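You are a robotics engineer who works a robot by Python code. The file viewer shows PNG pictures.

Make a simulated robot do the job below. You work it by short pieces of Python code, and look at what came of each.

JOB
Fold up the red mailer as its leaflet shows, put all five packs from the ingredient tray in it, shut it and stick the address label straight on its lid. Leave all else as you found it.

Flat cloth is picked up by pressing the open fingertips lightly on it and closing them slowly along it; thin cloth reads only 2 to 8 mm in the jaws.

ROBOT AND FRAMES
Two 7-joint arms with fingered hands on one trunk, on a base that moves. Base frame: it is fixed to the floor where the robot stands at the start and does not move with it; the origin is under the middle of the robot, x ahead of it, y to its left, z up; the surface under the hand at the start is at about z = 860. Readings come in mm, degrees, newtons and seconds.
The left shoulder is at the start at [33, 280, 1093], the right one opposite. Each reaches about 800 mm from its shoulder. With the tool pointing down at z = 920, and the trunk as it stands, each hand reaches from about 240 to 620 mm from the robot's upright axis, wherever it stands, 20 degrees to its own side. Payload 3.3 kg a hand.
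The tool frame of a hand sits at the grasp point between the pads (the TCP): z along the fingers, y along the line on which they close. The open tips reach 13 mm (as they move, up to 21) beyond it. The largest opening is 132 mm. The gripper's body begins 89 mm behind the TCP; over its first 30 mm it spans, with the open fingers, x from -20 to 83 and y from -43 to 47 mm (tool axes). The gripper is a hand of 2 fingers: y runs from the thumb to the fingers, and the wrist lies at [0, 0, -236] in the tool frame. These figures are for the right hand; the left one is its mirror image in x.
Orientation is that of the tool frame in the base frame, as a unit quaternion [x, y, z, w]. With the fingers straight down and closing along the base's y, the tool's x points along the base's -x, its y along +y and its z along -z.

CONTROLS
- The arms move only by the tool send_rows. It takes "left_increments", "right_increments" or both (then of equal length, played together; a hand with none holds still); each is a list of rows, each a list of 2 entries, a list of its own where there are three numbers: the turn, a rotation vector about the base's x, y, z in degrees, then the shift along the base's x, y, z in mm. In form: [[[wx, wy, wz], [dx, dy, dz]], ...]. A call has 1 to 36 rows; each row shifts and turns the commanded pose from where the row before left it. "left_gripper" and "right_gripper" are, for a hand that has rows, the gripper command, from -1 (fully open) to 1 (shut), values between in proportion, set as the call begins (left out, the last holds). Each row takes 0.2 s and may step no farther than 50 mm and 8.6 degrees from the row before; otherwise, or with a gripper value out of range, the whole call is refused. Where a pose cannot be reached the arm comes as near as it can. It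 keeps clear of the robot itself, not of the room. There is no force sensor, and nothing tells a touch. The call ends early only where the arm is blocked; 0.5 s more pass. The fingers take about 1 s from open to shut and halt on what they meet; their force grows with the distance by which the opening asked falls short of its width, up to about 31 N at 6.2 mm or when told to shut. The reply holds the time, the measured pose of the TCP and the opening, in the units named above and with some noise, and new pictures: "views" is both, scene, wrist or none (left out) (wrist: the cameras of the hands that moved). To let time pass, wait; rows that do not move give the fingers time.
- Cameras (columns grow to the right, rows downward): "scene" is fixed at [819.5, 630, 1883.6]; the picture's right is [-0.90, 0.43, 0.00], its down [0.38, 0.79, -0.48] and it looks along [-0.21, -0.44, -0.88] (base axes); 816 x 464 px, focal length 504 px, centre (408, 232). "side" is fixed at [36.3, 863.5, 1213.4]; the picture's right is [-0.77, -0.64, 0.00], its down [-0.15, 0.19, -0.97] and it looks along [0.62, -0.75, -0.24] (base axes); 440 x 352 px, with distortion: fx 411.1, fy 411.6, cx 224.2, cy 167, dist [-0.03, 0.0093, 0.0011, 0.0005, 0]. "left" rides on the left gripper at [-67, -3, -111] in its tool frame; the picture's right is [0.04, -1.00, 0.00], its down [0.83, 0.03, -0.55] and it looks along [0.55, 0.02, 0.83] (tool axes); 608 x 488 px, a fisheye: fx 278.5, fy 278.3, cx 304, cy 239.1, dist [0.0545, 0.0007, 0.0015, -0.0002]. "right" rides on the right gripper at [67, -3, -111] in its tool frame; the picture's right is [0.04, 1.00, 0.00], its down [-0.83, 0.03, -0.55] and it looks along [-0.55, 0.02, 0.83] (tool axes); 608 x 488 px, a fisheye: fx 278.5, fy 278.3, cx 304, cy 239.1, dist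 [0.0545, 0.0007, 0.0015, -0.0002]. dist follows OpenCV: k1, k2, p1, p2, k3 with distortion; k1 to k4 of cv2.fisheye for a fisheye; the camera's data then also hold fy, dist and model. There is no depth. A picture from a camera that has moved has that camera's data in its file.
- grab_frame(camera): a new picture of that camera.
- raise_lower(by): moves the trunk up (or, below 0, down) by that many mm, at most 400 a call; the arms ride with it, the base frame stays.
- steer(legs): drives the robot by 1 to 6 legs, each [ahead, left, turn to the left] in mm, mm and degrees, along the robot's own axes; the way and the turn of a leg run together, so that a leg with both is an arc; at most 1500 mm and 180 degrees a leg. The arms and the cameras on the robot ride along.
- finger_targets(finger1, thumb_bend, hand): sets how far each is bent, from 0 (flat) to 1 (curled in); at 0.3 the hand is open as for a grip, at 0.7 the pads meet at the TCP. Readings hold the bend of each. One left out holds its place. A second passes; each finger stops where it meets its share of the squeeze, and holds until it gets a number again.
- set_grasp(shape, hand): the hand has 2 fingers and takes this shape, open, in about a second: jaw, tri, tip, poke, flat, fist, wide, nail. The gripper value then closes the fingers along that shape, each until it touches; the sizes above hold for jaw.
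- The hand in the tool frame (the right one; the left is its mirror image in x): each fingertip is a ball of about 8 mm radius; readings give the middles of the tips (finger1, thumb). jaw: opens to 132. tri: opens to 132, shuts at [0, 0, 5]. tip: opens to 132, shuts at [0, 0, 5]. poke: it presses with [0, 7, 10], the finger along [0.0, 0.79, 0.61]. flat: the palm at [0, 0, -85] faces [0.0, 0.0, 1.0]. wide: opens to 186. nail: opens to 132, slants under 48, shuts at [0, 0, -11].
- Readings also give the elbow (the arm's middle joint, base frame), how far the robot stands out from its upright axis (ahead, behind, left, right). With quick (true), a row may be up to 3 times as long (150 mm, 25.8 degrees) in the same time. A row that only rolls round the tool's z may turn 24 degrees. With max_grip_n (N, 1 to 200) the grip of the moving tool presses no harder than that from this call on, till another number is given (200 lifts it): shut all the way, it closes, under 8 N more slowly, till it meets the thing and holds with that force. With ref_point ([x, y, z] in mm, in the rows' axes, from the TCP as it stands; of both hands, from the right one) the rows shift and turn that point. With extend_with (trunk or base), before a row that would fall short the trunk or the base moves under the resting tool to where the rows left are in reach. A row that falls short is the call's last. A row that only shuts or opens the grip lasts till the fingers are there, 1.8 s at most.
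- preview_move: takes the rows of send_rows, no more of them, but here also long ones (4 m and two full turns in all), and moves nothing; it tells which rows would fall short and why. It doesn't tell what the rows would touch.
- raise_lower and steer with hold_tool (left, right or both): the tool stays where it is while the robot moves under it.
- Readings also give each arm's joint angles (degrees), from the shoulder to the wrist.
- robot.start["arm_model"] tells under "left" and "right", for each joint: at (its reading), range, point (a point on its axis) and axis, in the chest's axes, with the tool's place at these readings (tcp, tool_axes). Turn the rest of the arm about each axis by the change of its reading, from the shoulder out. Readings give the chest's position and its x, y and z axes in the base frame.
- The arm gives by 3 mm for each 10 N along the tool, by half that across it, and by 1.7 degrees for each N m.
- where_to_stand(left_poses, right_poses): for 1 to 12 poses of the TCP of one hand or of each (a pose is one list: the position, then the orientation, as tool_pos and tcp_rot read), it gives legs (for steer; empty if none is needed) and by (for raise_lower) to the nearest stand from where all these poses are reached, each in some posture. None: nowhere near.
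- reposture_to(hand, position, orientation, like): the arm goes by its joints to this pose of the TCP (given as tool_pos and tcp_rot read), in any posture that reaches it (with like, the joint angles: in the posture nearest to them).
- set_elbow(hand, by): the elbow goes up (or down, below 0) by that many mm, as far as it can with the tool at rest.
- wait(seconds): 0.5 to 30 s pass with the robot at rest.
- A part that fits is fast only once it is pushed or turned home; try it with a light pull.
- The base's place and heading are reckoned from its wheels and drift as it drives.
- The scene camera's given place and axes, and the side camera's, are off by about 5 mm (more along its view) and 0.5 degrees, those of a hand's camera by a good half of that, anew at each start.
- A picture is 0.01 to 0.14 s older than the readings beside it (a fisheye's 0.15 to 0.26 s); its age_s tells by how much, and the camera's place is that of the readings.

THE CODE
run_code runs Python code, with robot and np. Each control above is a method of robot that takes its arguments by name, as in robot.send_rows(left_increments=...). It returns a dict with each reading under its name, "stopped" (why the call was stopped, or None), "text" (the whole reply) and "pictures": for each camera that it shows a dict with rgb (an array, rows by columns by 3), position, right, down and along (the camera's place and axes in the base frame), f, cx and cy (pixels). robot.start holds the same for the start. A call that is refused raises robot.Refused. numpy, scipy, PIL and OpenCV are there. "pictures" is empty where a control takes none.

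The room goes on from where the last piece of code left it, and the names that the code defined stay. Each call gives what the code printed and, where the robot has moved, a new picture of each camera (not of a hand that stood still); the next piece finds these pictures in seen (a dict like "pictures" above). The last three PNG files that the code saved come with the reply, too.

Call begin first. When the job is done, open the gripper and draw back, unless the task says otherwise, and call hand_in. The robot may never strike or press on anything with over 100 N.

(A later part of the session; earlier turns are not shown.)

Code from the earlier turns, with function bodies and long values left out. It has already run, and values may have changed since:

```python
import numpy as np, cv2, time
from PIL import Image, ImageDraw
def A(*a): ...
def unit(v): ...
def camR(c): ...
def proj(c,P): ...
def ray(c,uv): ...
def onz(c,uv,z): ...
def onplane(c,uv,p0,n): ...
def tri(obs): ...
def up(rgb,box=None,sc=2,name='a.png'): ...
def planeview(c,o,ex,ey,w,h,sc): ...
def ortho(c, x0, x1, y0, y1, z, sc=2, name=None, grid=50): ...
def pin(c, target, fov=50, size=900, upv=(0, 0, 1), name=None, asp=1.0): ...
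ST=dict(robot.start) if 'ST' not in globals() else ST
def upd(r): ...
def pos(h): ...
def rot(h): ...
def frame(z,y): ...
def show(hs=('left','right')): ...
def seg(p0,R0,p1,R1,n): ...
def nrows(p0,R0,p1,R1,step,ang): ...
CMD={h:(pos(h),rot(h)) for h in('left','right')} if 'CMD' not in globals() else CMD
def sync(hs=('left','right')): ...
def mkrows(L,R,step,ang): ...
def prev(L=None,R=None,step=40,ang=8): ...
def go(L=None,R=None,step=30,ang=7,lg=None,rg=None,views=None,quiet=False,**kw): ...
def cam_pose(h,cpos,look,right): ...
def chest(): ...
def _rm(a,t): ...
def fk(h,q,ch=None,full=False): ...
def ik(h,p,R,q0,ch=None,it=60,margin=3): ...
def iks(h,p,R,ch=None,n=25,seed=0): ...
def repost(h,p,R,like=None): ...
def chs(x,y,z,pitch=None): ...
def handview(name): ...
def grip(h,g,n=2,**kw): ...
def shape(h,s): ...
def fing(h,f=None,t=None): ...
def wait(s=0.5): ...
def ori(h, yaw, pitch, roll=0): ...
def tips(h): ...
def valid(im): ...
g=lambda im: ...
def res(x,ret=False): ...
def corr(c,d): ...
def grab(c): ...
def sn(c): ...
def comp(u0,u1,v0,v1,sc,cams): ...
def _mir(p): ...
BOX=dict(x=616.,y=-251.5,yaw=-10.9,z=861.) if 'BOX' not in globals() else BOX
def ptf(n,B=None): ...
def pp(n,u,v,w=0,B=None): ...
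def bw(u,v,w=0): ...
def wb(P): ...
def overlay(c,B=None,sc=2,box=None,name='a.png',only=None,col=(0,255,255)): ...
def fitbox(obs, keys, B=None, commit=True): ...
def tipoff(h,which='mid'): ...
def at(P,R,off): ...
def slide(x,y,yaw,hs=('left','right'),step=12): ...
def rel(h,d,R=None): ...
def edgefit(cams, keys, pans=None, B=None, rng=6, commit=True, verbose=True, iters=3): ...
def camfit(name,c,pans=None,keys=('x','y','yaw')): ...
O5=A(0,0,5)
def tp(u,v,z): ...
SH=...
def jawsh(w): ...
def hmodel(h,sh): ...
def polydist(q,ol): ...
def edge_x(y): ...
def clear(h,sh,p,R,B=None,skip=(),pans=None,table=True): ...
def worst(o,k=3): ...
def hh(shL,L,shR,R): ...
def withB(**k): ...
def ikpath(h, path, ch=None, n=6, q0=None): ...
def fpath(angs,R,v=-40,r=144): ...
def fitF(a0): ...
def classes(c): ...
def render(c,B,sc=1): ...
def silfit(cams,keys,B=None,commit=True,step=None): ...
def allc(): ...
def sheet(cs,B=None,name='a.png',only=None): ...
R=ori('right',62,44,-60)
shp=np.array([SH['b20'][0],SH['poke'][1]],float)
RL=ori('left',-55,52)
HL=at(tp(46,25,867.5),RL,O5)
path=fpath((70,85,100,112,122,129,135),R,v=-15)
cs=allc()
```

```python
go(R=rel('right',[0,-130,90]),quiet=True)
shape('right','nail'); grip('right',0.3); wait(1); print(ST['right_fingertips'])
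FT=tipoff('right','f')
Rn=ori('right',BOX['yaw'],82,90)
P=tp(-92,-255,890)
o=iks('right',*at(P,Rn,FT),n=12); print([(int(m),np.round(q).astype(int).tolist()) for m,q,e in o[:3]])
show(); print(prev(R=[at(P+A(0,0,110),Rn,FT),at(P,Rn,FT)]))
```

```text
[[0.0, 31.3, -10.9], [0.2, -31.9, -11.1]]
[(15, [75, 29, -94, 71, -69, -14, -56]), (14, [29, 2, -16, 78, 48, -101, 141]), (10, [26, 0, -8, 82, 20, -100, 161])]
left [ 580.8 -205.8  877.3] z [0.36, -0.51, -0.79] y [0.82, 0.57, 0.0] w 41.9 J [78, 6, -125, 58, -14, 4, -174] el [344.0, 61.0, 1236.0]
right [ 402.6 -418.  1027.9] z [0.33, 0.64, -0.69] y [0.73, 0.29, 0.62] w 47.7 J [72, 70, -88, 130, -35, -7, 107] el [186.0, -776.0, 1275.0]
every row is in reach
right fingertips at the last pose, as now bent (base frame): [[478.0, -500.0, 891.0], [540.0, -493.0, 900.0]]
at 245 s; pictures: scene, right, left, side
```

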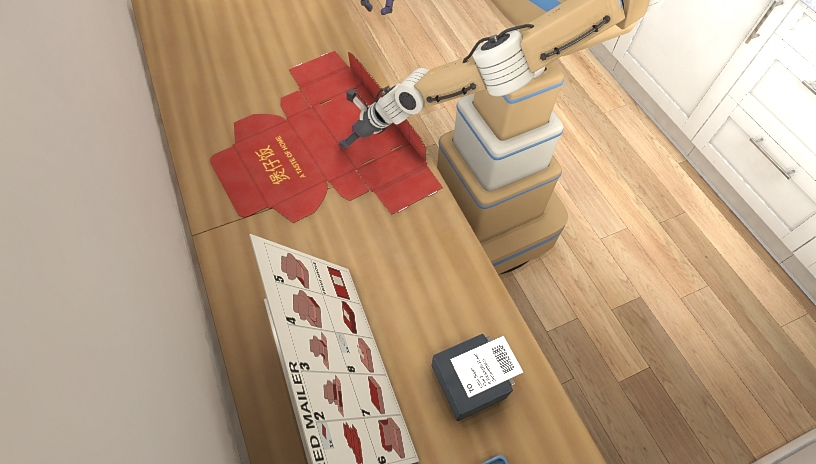

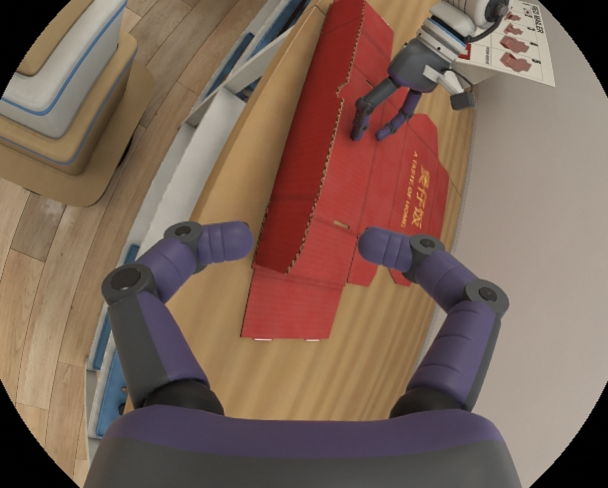

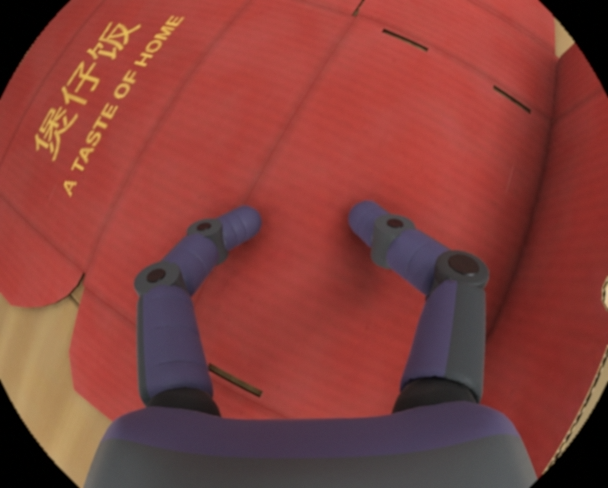

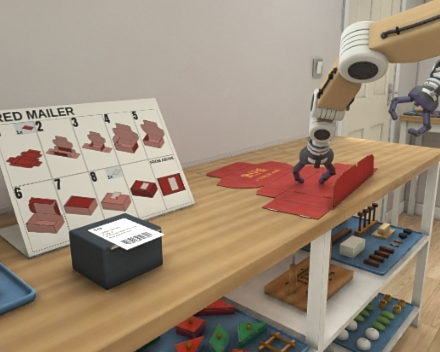

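```python
go(R=[at(P+A(0,0,110),Rn,FT),at(P,Rn,FT)],quiet=True)
for z in (876,873,871,869.5):
    go(R=at(tp(-92,-255,z),Rn,FT),quiet=True); print(z,tips('right')[0],pos('right')-CMD['right'][0])
ims=[]
for u in (-82,-76,-70):
    go(R=at(tp(u,-255,869.5),Rn,FT),step=3,quiet=True); wait(); c=grab('right'); print(u,wb(tips('right')[0]),pos('right')-CMD['right'][0]); ims.append(np.array(up(c,(300,150,480,330),2.5,None)))
Image.fromarray(np.hstack(ims)).save('a.png')
B=edgefit(allc(),['x','y','yaw'],commit=False)
```

```text
876 [ 477.2 -498.8  876. ] [-1.6  0.5 -0.2]
873 [ 478.4 -498.8  874.9] [-0.4  0.5  1.7]
871 [ 478.  -499.1  871.8] [-0.8  0.2  0.6]
869.5 [ 478.7 -499.5  870.5] [-0.1 -0.2  0.8]
-82 [ -83.3 -255.    10. ] [-1.3 -0.2  1.3]
-76 [ -77.6 -255.2    7.8] [-1.2 -0.7  0.7]
-70 [ -70.5 -255.4   10.6] [-1.6 -0.7  1.8]
{'x': 545.3, 'y': -236.5, 'yaw': 8.3} n 605 med 0.49
at 258 s; pictures: scene, right, left, side, a.png
```

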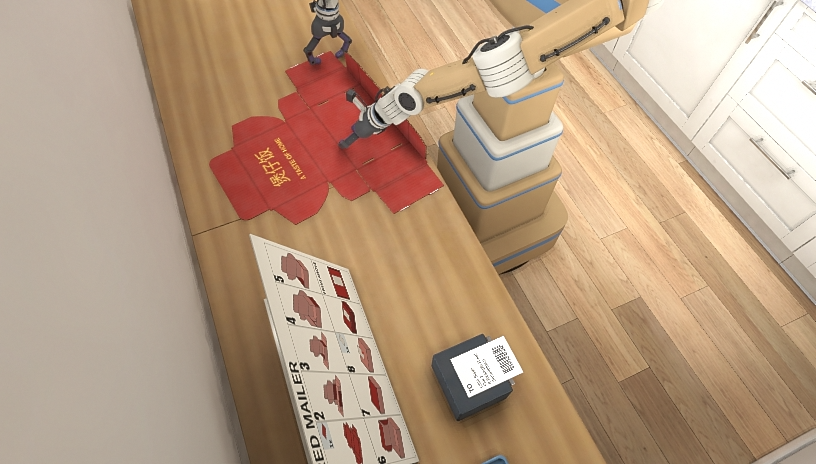

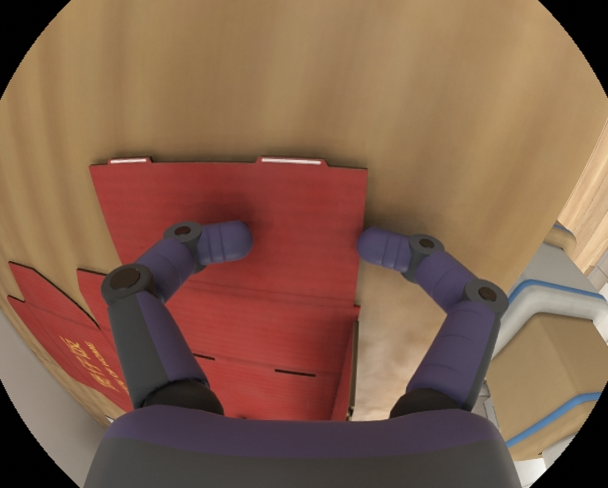

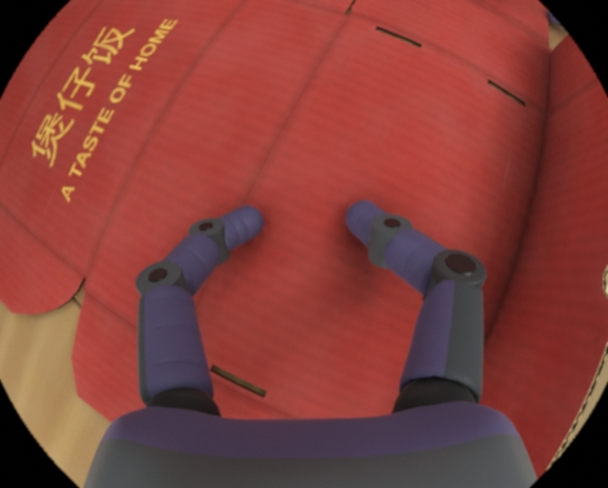

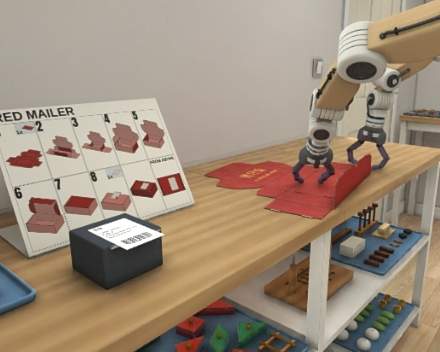

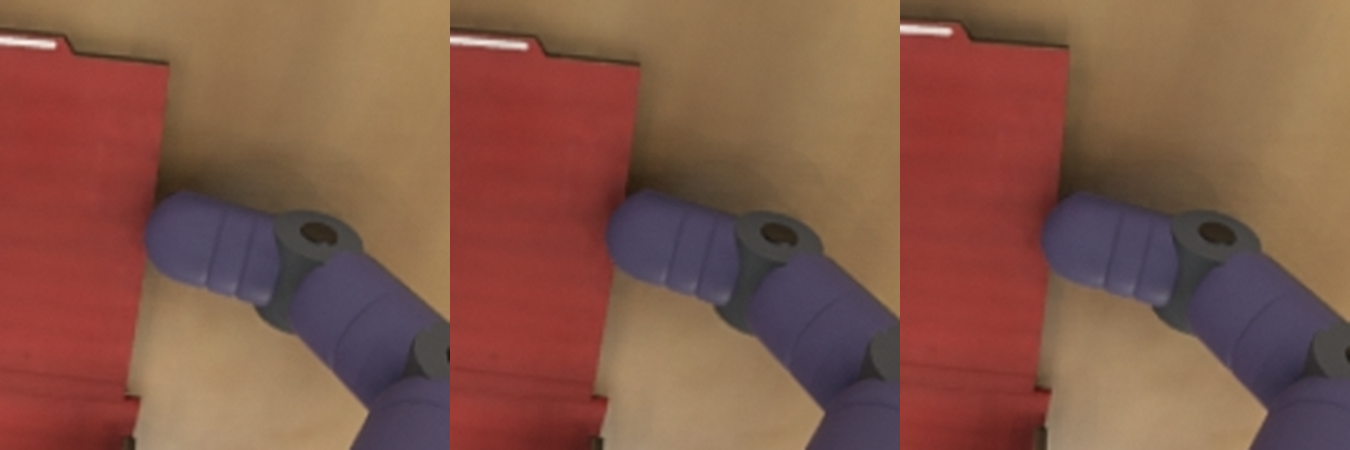

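```python
BOX.update(B); ims=[]
for d in ([2,0,4],[2,0,6],[1,0,8]):
    go(R=rel('right',d),step=3,quiet=True); wait(); c=grab('right'); ims.append(np.array(up(c,(240,120,480,360),1.9,None)))
Image.fromarray(np.hstack(ims)).save('a.png')
```

```text
at 262 s; pictures: scene, right, side, a.png
```

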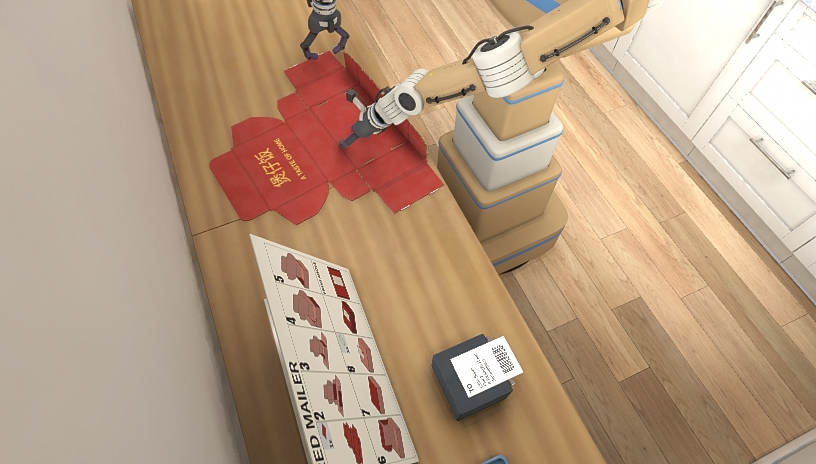

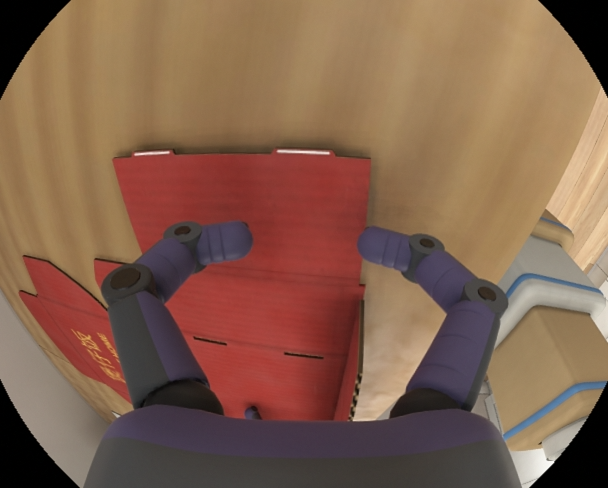

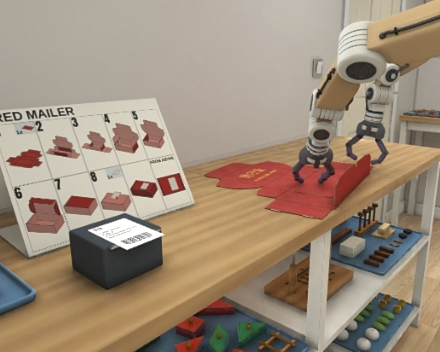

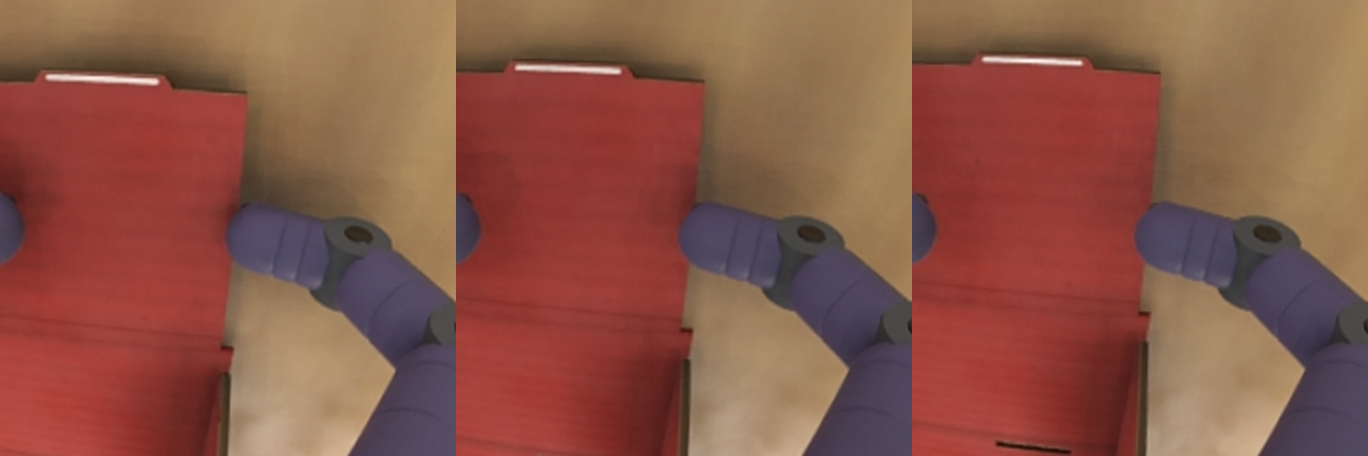

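```python
go(R=rel('right',[0,0,130]),L=rel('left',[0,0,20]),quiet=True)
go(L=([470,-60,1010],ori('left',-25,58)),quiet=True)
shape('right','jaw'); grip('right',1,max_grip_n=10); grip('left',1,max_grip_n=10); wait(0.6)
cs=allc(); edgefit(cs,['x','y','yaw','F'],rng=6)
RP=ori('right',55,55,15); PV=at(tp(0,0,869),RP,O5)
y0=BOX['yaw']; path=[]
for i,yw in enumerate(np.linspace(y0,-90,8)):
    b=withB(yaw=float(yw)); Rl=ori('left',-15-60*i/7,55)
    path.append(at(pp('base',-92,100,35,b),Rl,O5))
    print(round(yw),worst(clear('left','shut',*path[-1],b),2),worst(clear('right','shut',*PV,b,skip=[('base','f'),('base','t')],table=False),1),hh('shut',path[-1],'shut',PV))
st=at(pp('base',-115,100,35),path[0][1],O5)
print(prev(R=[(PV[0]+A(0,0,120),RP),PV])); print(prev(L=[(st[0]+A(0,0,90),st[1]),st]+path))
```

```text
{'x': 546.2, 'y': -238.2, 'yaw': 8.9, 'F': 92.8} n 779 med 0.50
9 [(-1.0, 'FL', 'f2'), (0.0, 'F', 'f2')] [(10.8, 'F', 'palm')] (80.2, 'ttip', 't1')
-5 [(1.5, 'FL', 'f2'), (2.4, 'F', 'f2')] [(15.9, 'F', 'palm')] (84.7, 't2', 't1')
-19 [(3.9, 'F', 'ftip'), (4.1, 'FL', 'f2')] [(24.4, 'F', 'palm')] (91.1, 't2', 't1')
-33 [(4.4, 'F', 'ftip'), (6.6, 'FL', 'f2')] [(28.1, 'F', 't1')] (97.1, 't1', 't1')
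-48 [(5.0, 'F', 'ftip'), (9.0, 'FL', 'f3')] [(33.2, 'F', 't1')] (102.4, 't1', 't1')
-62 [(4.7, 'F', 'ttip'), (10.4, 'FL', 'f3')] [(37.6, 'B', 'f1')] (108.1, 't1', 't1')
-76 [(4.1, 'F', 'ttip'), (11.5, 'FL', 'f3')] [(36.6, 'B', 'f1')] (112.8, 't1', 't2')
-90 [(3.4, 'F', 'ttip'), (12.5, 'FL', 'f3')] [(37.6, 'B', 'f1')] (112.6, 't1', 't2')
every row is in reach
right fingertips at the last pose, as now bent (base frame): [[547.0, -241.0, 870.0], [540.0, -233.0, 872.0]]
left hand would fall short: row 20, 21 (row 20: joint 7 at its end (1 is at the shoulder); short by 5.0 mm and 1.0 degrees; the last pose is in reach with the trunk moved by -100.0 mm; with extend_with the robot looks for a place from which the rows are in reach)
left fingertips at the last pose, as now bent (base frame): [[650.0, -145.0, 896.0], [639.0, -148.0, 897.0]]
at 277 s; pictures: scene, right, left, side
```

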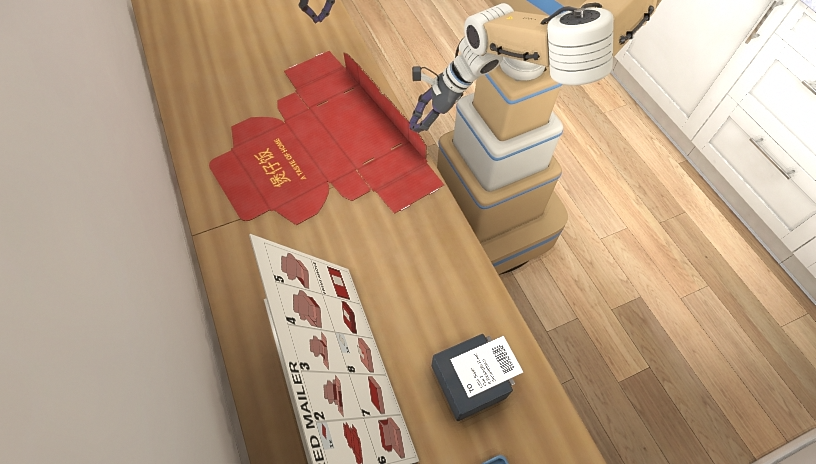

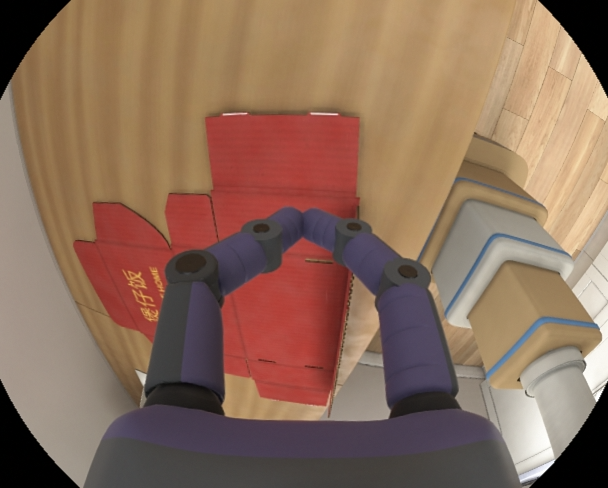

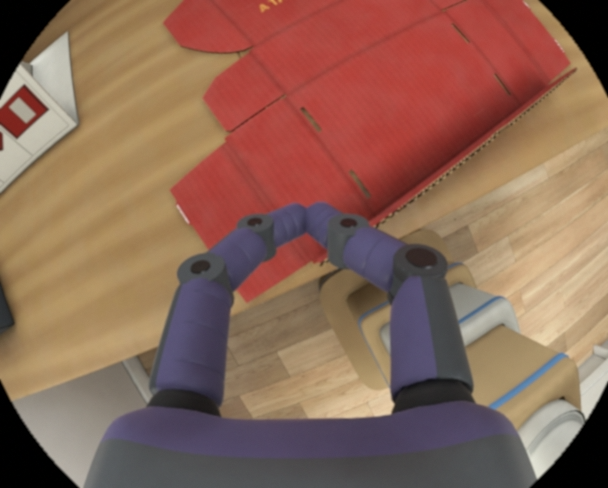

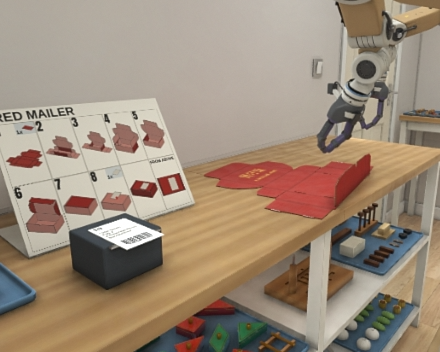

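```python
path=[at(pp('base',-90,100,35,withB(yaw=float(yw))),ori('left',-10-48*i/7,53),O5) for i,yw in enumerate(np.linspace(y0,-90,8))]
st=at(pp('base',-115,100,35),path[0][1],O5)
print(prev(L=[(st[0]+A(0,0,90),st[1]),st]+path))
go(R=[(PV[0]+A(0,0,130),RP),(PV[0]+A(0,0,15),RP)],L=[(st[0]+A(0,0,100),st[1]),st],quiet=True)
go(R=PV,step=8,quiet=True)
go(L=path[:4],step=10,quiet=True); wait()
cs=allc(); BOX['yaw']=-30; silfit(cs[:2],['x','y','yaw']); edgefit(cs,['x','y','yaw','F']);
```

```text
every row is in reach
left fingertips at the last pose, as now bent (base frame): [[650.0, -146.0, 896.0], [640.0, -151.0, 897.0]]
right err [ 0.9 -1.5  3.8] ang 0.3
{'x': 576.2, 'y': -247.2, 'yaw': -18.3} cost 3660
{'x': 577.4, 'y': -244.3, 'yaw': -18.4, 'F': 85.6} n 536 med 0.51
at 286 s; pictures: scene, right, left, side
```

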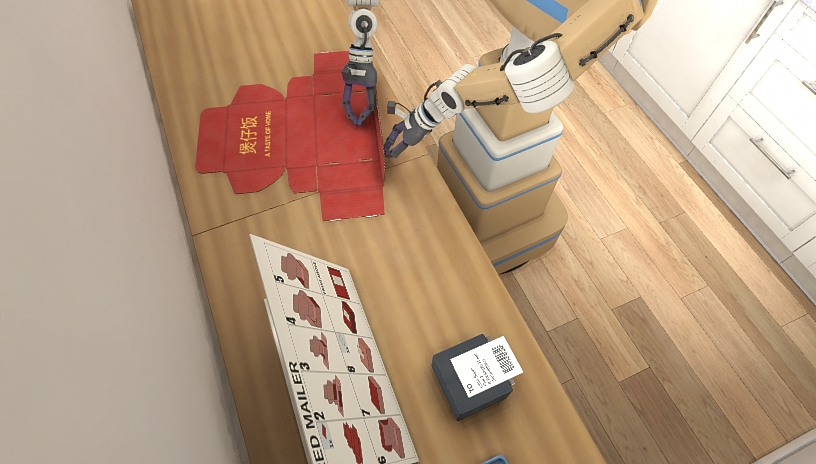

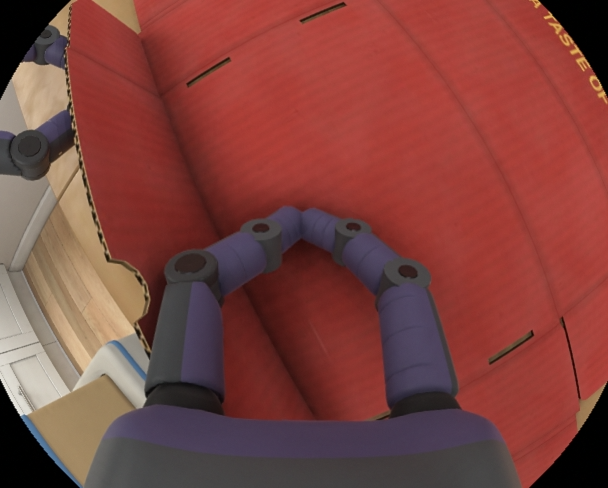

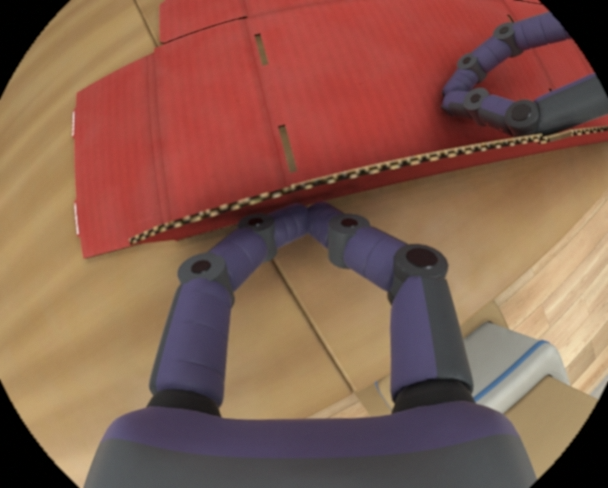

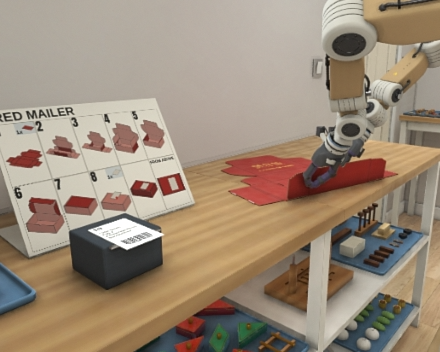

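```python
def bd(u,v,w=0): return bw(u,v,w)-bw(0,0,0)
go(R=[rel('right',bd(3,0,8)),rel('right',bd(20,0,110))],L=rel('left',bd(-8,0,0)),step=12,quiet=True)
grip('right',0.2); wait(0.6)
cs=allc(); edgefit(cs,['x','y','yaw','F'])
y0=BOX['yaw']
Rp=ori('right',y0+74,60,0); G=pp('F',-135,-80,0)
print(worst(clear('right',jawsh(50),*at(G,Rp,O5))))
c0=A(BOX['x'],BOX['y']); c1=A(548,-236); pl=[];pr=[];BS=[]
for i,t in enumerate(np.linspace(0,1,7)):
    c=c0+(c1-c0)*t; b=withB(x=c[0],y=c[1],yaw=y0+(-91-y0)*t); BS.append(b)
    pr.append(at(pp('F',-135,-80,0,b),ori('right',b['yaw']+74+10*t,60,0),O5))
    pl.append(at(pp('base',-90,100,35,b),ori('left',-30-28*t,53),O5)); print(hh('shut',pl[-1],'shut',pr[-1]),end='')
print(prev(R=[(pr[0][0]+A(0,0,70),pr[0][1])]+pr,L=[None]+pl))
```

```text
{'x': 577.7, 'y': -245.6, 'yaw': -18.3, 'F': 85.6} n 715 med 0.49
[(23.0, 'F', 'ftip'), (35.7, 'FR', 'ftip'), (46.5, 'base', 'ftip')]
(131.1, 't1', 't2')(126.6, 't1', 'ttip')(122.5, 't1', 'ttip')(119.1, 't1', 'ttip')(116.7, 't1', 'ttip')(110.6, 'palm', 'cam')(97.8, 'wrist', 'cam')right hand would fall short: row 14, 15, 16, 17 (row 14: the arm would meet the robot's body; short by 6.0 mm and 3.0 degrees; no clear posture reaches the last pose from here; it does with the base 71.0 mm ahead and 71.0 to the left; it does with the tool turned by [8.0, -12.0, 5.0] degrees about the base axes; with extend_with the robot looks for a place from which the rows are in reach)
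left fingertips at the last pose, as now bent (base frame): [[653.0, -146.0, 895.0], [643.0, -151.0, 896.0]]
right fingertips at the last pose, as now bent (base frame): [[465.0, -187.0, 917.0], [474.0, -117.0, 917.0]]
at 290 s; pictures: scene, right, left, side
```

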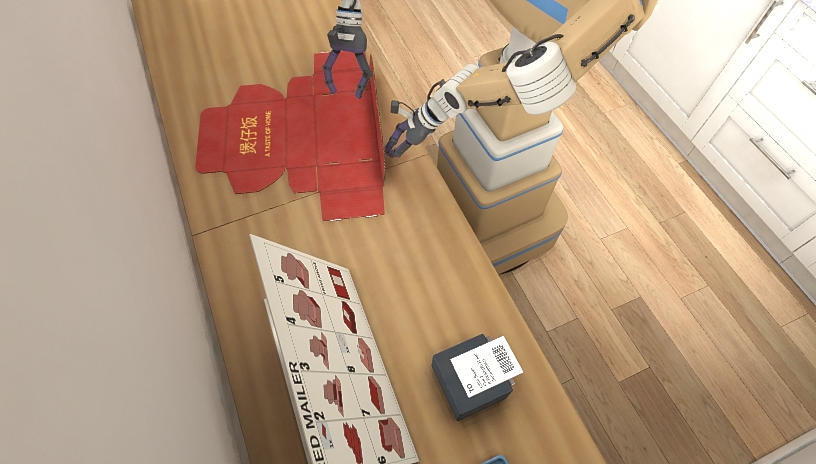

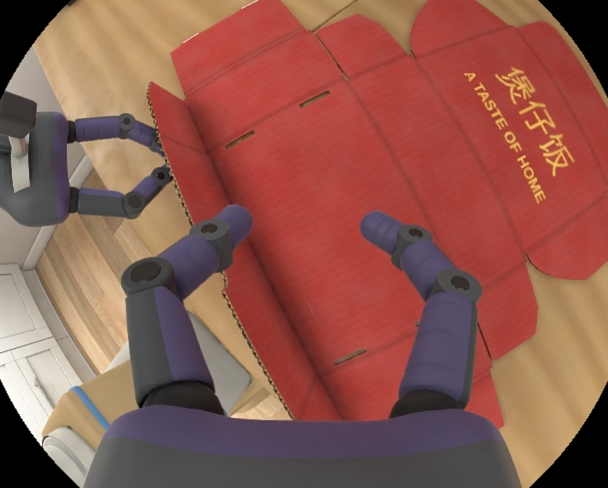

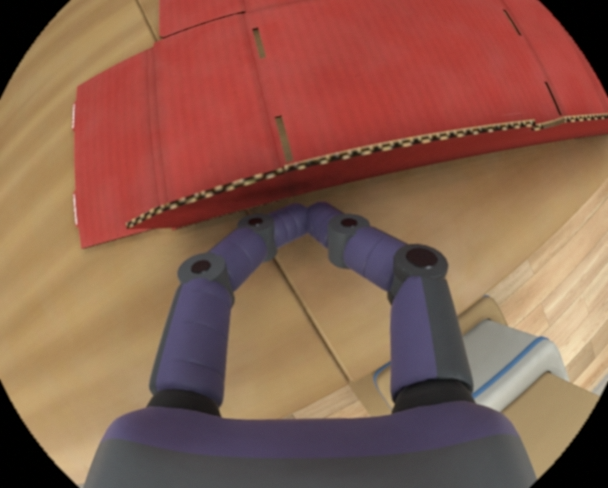

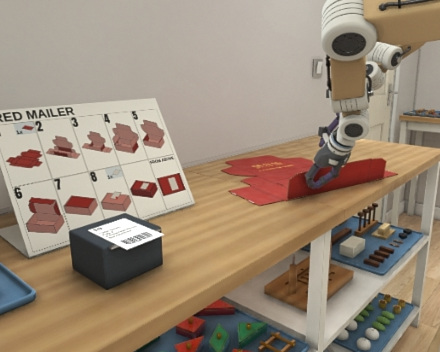

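```python
c1=A(548,-275); pl=[];pr=[];BS=[]
for i,t in enumerate(np.linspace(0,1,7)):
    c=c0+(c1-c0)*t; b=withB(x=c[0],y=c[1],yaw=y0+(-91-y0)*t); BS.append(b)
    pr.append(at(pp('F',-135,-80,0,b),ori('right',b['yaw']+76+26*t,62,0),O5))
    pl.append(at(pp('base',-90,100,35,b),ori('left',-30-28*t,50),O5))
t=prev(R=[(pr[0][0]+A(0,0,70),pr[0][1])]+pr,L=[None]+pl); print(t)
if 'every row' in t:
    go(R=[(pr[0][0]+A(0,0,70),pr[0][1]),pr[0]],step=15,quiet=True)
    grip('right',1,max_grip_n=8); wait(1); print(ST['right_width'],ST['right_fingertips'])
    go(L=pl[0],quiet=True,step=10)
    go(L=pl[1:4],R=pr[1:4],step=10,ang=3,quiet=True); wait()
    cs=allc(); BOX.update(BS[3]); silfit(cs[:2],['x','y','yaw']); edgefit(cs,['x','y','yaw','F']); print(BS[3])
```

```text
every row is in reach
left fingertips at the last pose, as now bent (base frame): [[653.0, -185.0, 895.0], [643.0, -191.0, 896.0]]
right fingertips at the last pose, as now bent (base frame): [[476.0, -225.0, 917.0], [463.0, -156.0, 917.0]]
0.0 [[-0.6, 9.4, 4.8], [0.1, -4.9, 3.7]]
{'x': np.float64(562.8), 'y': np.float64(-264.8), 'yaw': np.float64(-55.1)} cost 3632
{'x': 563.1, 'y': -262.7, 'yaw': -55.5, 'F': 86.9} n 586 med 0.92
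{'x': np.float64(562.85), 'y': np.float64(-260.3), 'yaw': np.float64(-54.650000000000006), 'z': 861.0, 'F': 85.6}
at 301 s; pictures: scene, right, left, side
```

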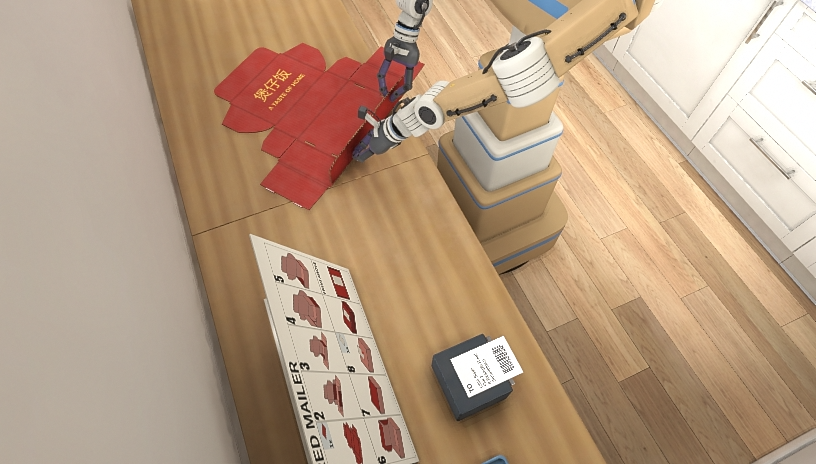

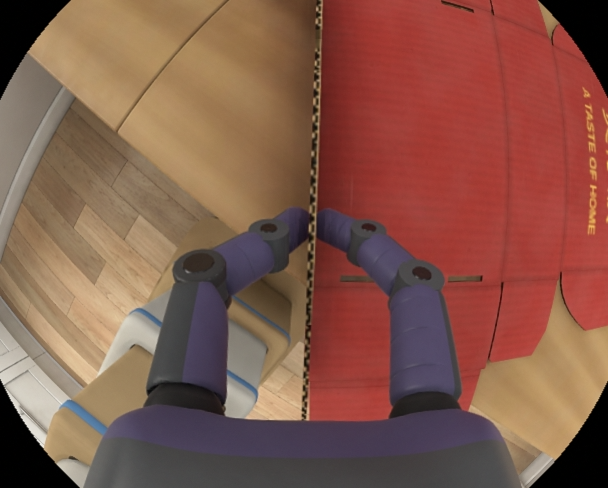

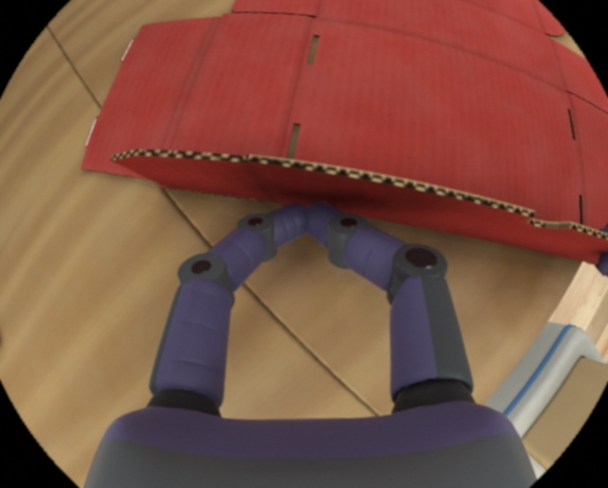

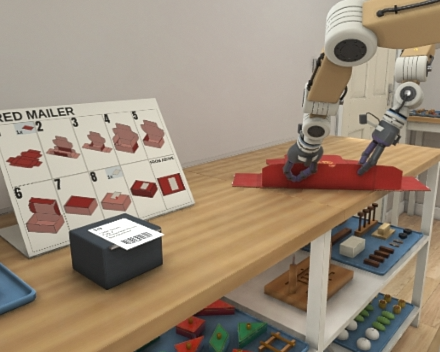

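```python
go(L=pl[4:],R=pr[4:],step=10,ang=3,quiet=True)
BOX.update({k:float(v) for k,v in BS[-1].items()})
grip('right',0.3); wait(0.5)
go(R=rel('right',[0,-10,90]),L=rel('left',[-10,25,90]),quiet=True)
go(R=([470,-450,1020],ori('right',40,55)),L=([540,-130,1020],ori('left',-50,50)),rg=-1,lg=-1,quiet=True); wait()
cs=allc(); edgefit(cs,['x','y','yaw','F'],rng=8); sheet(cs); ortho(cs[2],250,700,-750,-150,860,1.8,'b.png');
```

```text
left err [ 3.5 -1.9 -2.3] ang 0.2
{'x': 545.4, 'y': -277.0, 'yaw': -92.7, 'F': 85.8} n 778 med 0.52
at 311 s; pictures: scene, right, left, side, a.png, b.png
```

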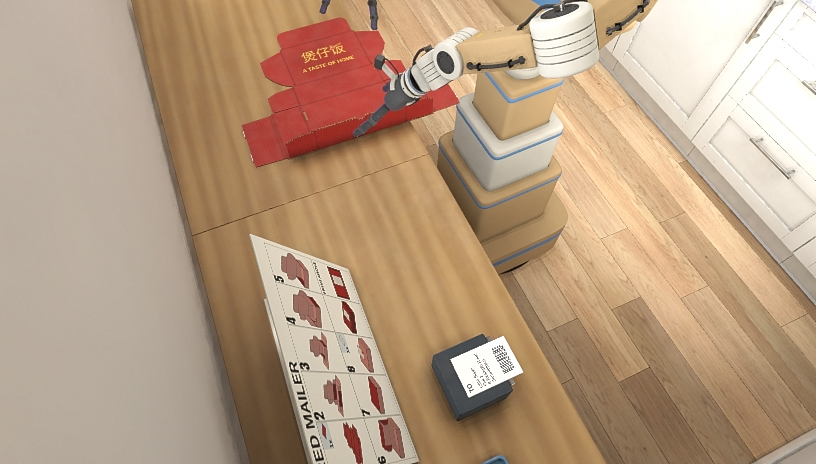

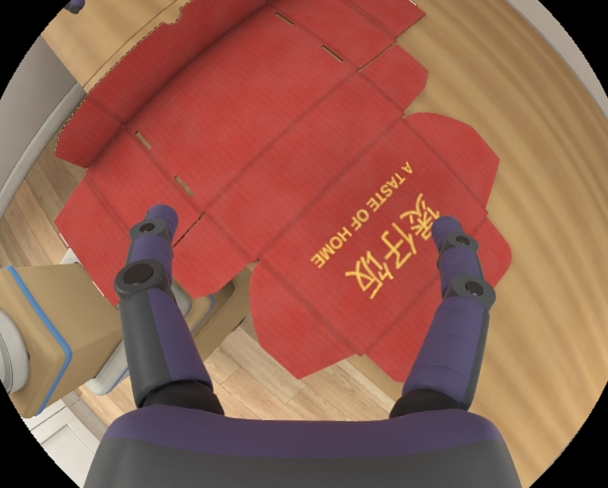

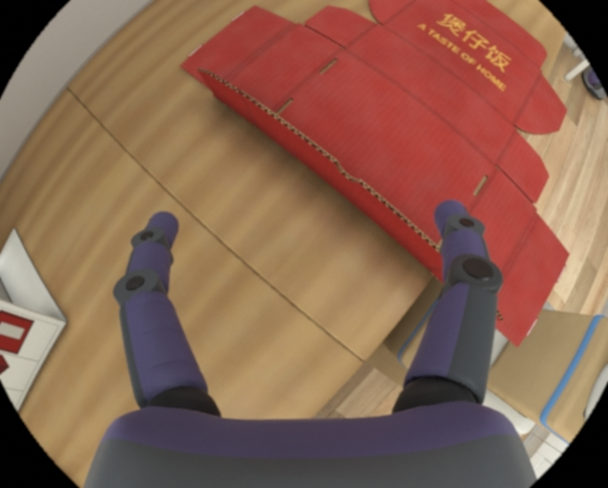

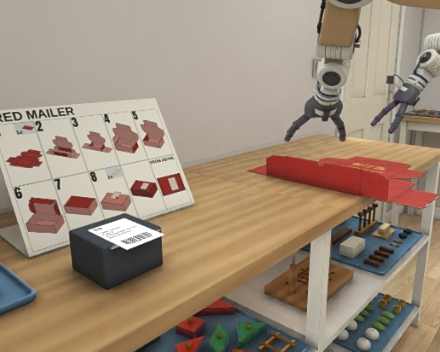

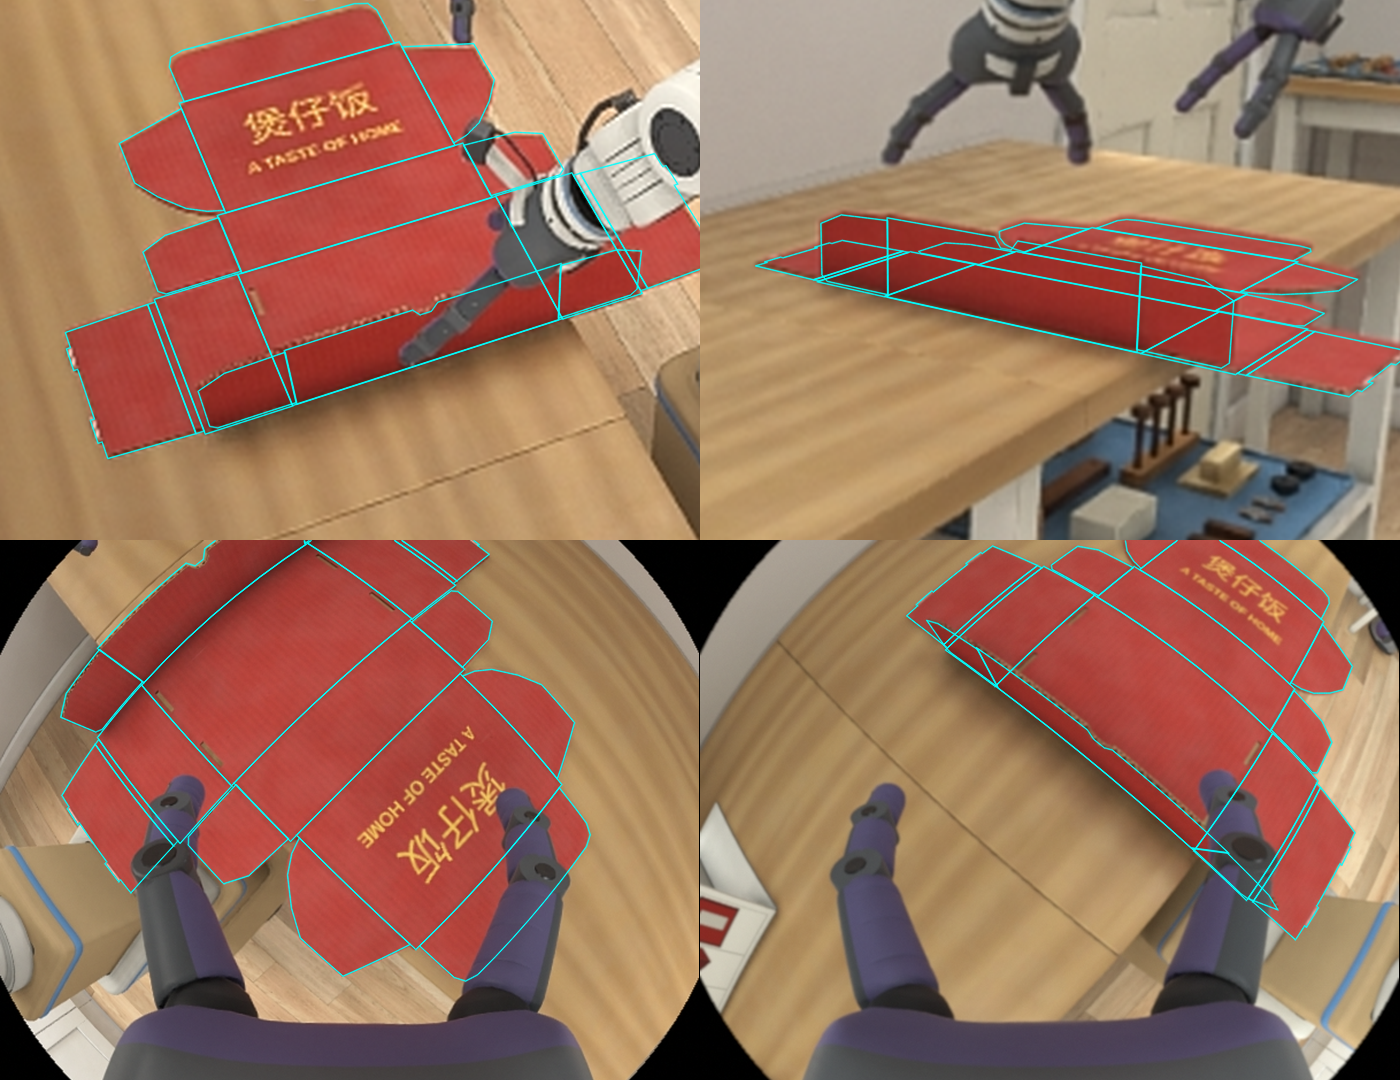

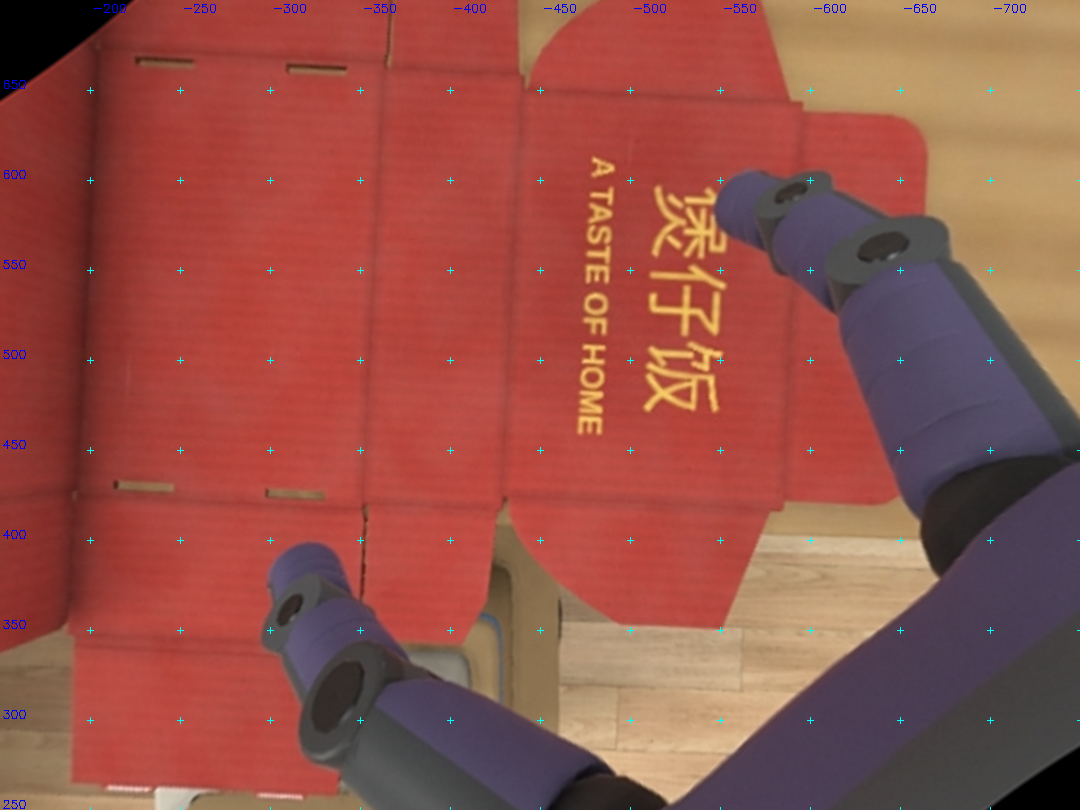

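```python
def oute(r,v,th,off=9.5,lid=0):
    b=withB(B=th,lid=lid); return pp('B' if r<=76.5 else 'lid',80+r,v,-off,b),b
KF=[(-4,165,-185,45,5,0,0),(-3,165,-150,45,5,0,0),(8,165,-145,45,5,0,15),(15,155,-110,48,5,0,17),(25,135,-85,52,5,0,15),(38,110,-70,58,8,0,10),(52,85,-60,65,10,0,5),(65,68,-50,70,15,0,0),(80,66,-40,70,22,0,0),(95,66,-40,70,30,0,0),(105,66,-40,70,35,0,0)]
path=[]
for th,r_,v,yw,pt,rl,ld in KF:
    P,b=oute(r_,v,th if th>0 else 0,lid=ld)
    if th<0: P=P+A(0,0,-6)
    path.append(at(P,ori('right',yw,pt,rl),O5))
    print(th,P,worst(clear('right','shut',*path[-1],b,skip=[('B','ftip'),('B','ttip'),('lid','ftip'),('lid','ttip')]),3))
for dx,dy,zc in [(0,0,1314),(0,0,1240),(0,-60,1240),(0,-60,1180),(-40,-60,1240)]:
    ch=chs(42+dx,-231+dy,zc); print(dx,dy,zc,ikpath('right',path,ch))
for o in [(-70,58,0),(-70,55,60),(-70,55,-60),(-55,55,0),(-45,55,0),(-45,50,0)]:
  for u,v in ((20,-30),(0,-40),(20,-70)):
    HL=at(tp(u,v,869),ori('left',*o),O5)
    print(o,u,v,[worst(clear('left','shut',*HL,withB(B=t),skip=[('base','f'),('base','t')],table=False),1)[0] for t in (95,105,112)],ikpath('left',[HL],chs(42,-291,1240))[0])
```

```text
-4 [ 349.1 -513.   845.5] [(3.2, 'WR', 'f2'), (35.8, 'table', 'f2'), (51.9, 'lid', 'f2')]
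-3 [ 384.  -514.7  845.5] [(0.8, 'table', 'f2'), (2.7, 'WR', 't2'), (18.9, 'lid', 'f2')]
8 [ 389.2 -510.8  897.5] [(-2.7, 'WR', 't2'), (17.1, 'lid', 'f2'), (28.5, 'table', 'f2')]
15 [ 424.9 -497.1  914.3] [(-1.8, 'WR', 't2'), (1.9, 'lid', 't3'), (34.5, 'T', 'f1')]
25 [ 451.1 -473.   923.7] [(-0.7, 'lid', 't3'), (0.5, 'WR', 't2'), (26.2, 'T', 'cam')]
38 [ 467.5 -443.3  926.6] [(-0.2, 'lid', 't3'), (6.9, 'WR', 't2'), (10.2, 'T', 'cam')]
52 [ 478.9 -413.7  923.2] [(0.8, 'lid', 't3'), (4.7, 'B', 't3'), (15.3, 'WR', 't1')]
65 [ 489.9 -391.9  918.6] [(1.5, 'B', 't3'), (3.5, 'lid', 't3'), (22.3, 'WR', 't1')]
80 [ 500.7 -375.8  924.3] [(1.6, 'B', 't3'), (4.7, 'lid', 't3'), (29.8, 'WR', 't1')]
95 [ 501.5 -358.7  927.6] [(1.9, 'B', 't3'), (4.7, 'lid', 't3'), (32.3, 'WR', 't1')]
105 [ 502.  -347.1  927.2] [(2.2, 'B', 't3'), (4.8, 'lid', 't3'), (34.3, 'WR', 't1')]
0 0 1314 (15, [-3, 46, -68, 63, 45, 50, 145])
0 0 1240 (15, [17, 62, -102, 86, 63, 31, 149])
0 -60 1240 (15, [7, 59, -86, 96, 47, 27, 134])
0 -60 1180 (15, [12, 69, -89, 113, 46, 21, 130])
-40 -60 1240 (15, [21, 57, -98, 91, 51, 24, 141])
(-70, 58, 0) 20 -30 [(26.3, 'F', 'palm'), (5.5, 'lid', 'cam'), (-13.9, 'lid', 'cam')] 8
(-70, 58, 0) 0 -40 [(11.8, 'F', 'palm'), (11.8, 'F', 'palm'), (4.7, 'lid', 'cam')] 2
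(-70, 58, 0) 20 -70 [(26.3, 'F', 'palm'), (5.5, 'lid', 'cam'), (-13.9, 'lid', 'cam')] 8
(-70, 55, 60) 20 -30 [(13.7, 'F', 'palm'), (13.7, 'F', 'palm'), (5.3, 'lid', 'cam')] 15
(-70, 55, 60) 0 -40 [(-3.3, 'F', 'palm'), (-3.3, 'F', 'palm'), (-3.3, 'F', 'palm')] 15
(-70, 55, 60) 20 -70 [(13.7, 'F', 'palm'), (13.7, 'F', 'palm'), (5.3, 'WR', 'cam')] 15
(-70, 55, -60) 20 -30 [(3.7, 'F', 'palm'), (3.7, 'F', 'palm'), (3.7, 'F', 'palm')] 15
(-70, 55, -60) 0 -40 [(-10.4, 'F', 'palm'), (-10.4, 'F', 'palm'), (-10.4, 'F', 'palm')] 15
(-70, 55, -60) 20 -70 [(3.7, 'F', 'palm'), (3.7, 'F', 'palm'), (3.7, 'F', 'palm')] 15
(-55, 55, 0) 20 -30 [(22.9, 'F', 'palm'), (9.6, 'lid', 'cam'), (-9.9, 'lid', 'cam')] 15
(-55, 55, 0) 0 -40 [(8.0, 'F', 'palm'), (8.0, 'F', 'palm'), (8.0, 'F', 'palm')] 15
(-55, 55, 0) 20 -70 [(22.9, 'F', 'palm'), (9.6, 'lid', 'cam'), (-9.9, 'lid', 'cam')] 15
(-45, 55, 0) 20 -30 [(26.6, 'F', 'palm'), (7.6, 'lid', 'cam'), (-11.7, 'lid', 'cam')] 15
(-45, 55, 0) 0 -40 [(10.8, 'F', 'palm'), (10.8, 'F', 'palm'), (6.8, 'lid', 'cam')] 15
(-45, 55, 0) 20 -70 [(26.6, 'F', 'palm'), (7.6, 'lid', 'cam'), (-11.7, 'lid', 'cam')] 15
(-45, 50, 0) 20 -30 [(19.1, 'F', 'palm'), (15.8, 'lid', 'cam'), (-3.7, 'lid', 'cam')] 15
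(-45, 50, 0) 0 -40 [(2.8, 'F', 'palm'), (2.8, 'F', 'palm'), (2.8, 'F', 'palm')] 15
(-45, 50, 0) 20 -70 [(19.1, 'F', 'palm'), (15.8, 'lid', 'cam'), (-3.7, 'lid', 'cam')] 15
at 311 s; pictures: none, as the robot has not moved
```

```python
grip('right',1,max_grip_n=10); grip('left',0.6,max_grip_n=10)
q=A(-3,46,-68,63,45,50,145)
for p in path:
    q,e,el=ik('right',*p,q,margin=12); print(np.round(q).astype(int).tolist(),round(e,1),el)
pre=(path[0][0]+A(-10,-60,130),path[0][1])
q,e,el=ik('right',*pre,A(-3,46,-68,63,45,50,145),margin=15); print(q,e)
go(R=([420,-560,1050],None),quiet=True)
repost('right',*pre,like=q)
print(prev(R=[(path[0][0]+A(-25,-25,50),path[0][1]),(path[0][0]+A(-25,-25,0),path[0][1])]+path))
```

```text
[-3, 45, -67, 61, 45, 51, 145] 0.2 [  66.4 -699.9 1094.4]
[2, 43, -67, 57, 41, 51, 146] 0.0 [  86.5 -692.9 1089.6]
[5, 55, -74, 78, 43, 39, 145] 0.0 [  89.9 -736.8 1132.5]
[12, 56, -75, 79, 36, 38, 145] 0.0 [ 114.3 -738.4 1139.1]
[20, 54, -77, 77, 29, 39, 144] 0.0 [ 138.5 -731.9 1138.9]
[29, 53, -81, 77, 19, 38, 143] 0.1 [ 166.9 -726.9 1146.6]
[37, 48, -84, 72, 11, 42, 141] 0.1 [ 197.6 -710.5 1147.4]
[45, 45, -89, 70, 3, 40, 140] 0.1 [ 226.1 -698.6 1158.5]
[52, 46, -92, 77, -4, 30, 142] 0.1 [ 242.3 -700.5 1178.8]
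[58, 45, -95, 84, -12, 18, 144] 0.1 [ 257.8 -698.6 1197.6]
[62, 43, -96, 86, -17, 12, 147] 0.0 [ 270.  -691.1 1206.5]
[ -7.9  74.9 -70.   94.1  53.6  40.6 149.6] 0.1709659061152082
STOPPED: None ['right hand out of reach, approached as far as the arm can: row 5 (row 5: joint 3, 7 at its end (1 is at the shoulder); short by 21.0 mm and 0.0 degrees)']
right [ 428.8 -543.3 1047.4] z [0.44, 0.36, -0.82] y [0.64, -0.77, 0.0] w 0.4 J [133, 73, -147, 129, -36, -7, -172] el [152.0, -783.0, 1367.0]
right [ 334.1 -576.8  976. ] z [0.7, 0.7, -0.09] y [0.71, -0.71, -0.0] w 0.4 J [-8, 75, -70, 94, 54, 41, 150] el [64.0, -784.0, 1216.0]
every row is in reach
right fingertips at the last pose, as now bent (base frame): [[506.0, -348.0, 927.0], [495.0, -345.0, 928.0]]
at 326 s; pictures: scene, right, left, side
```

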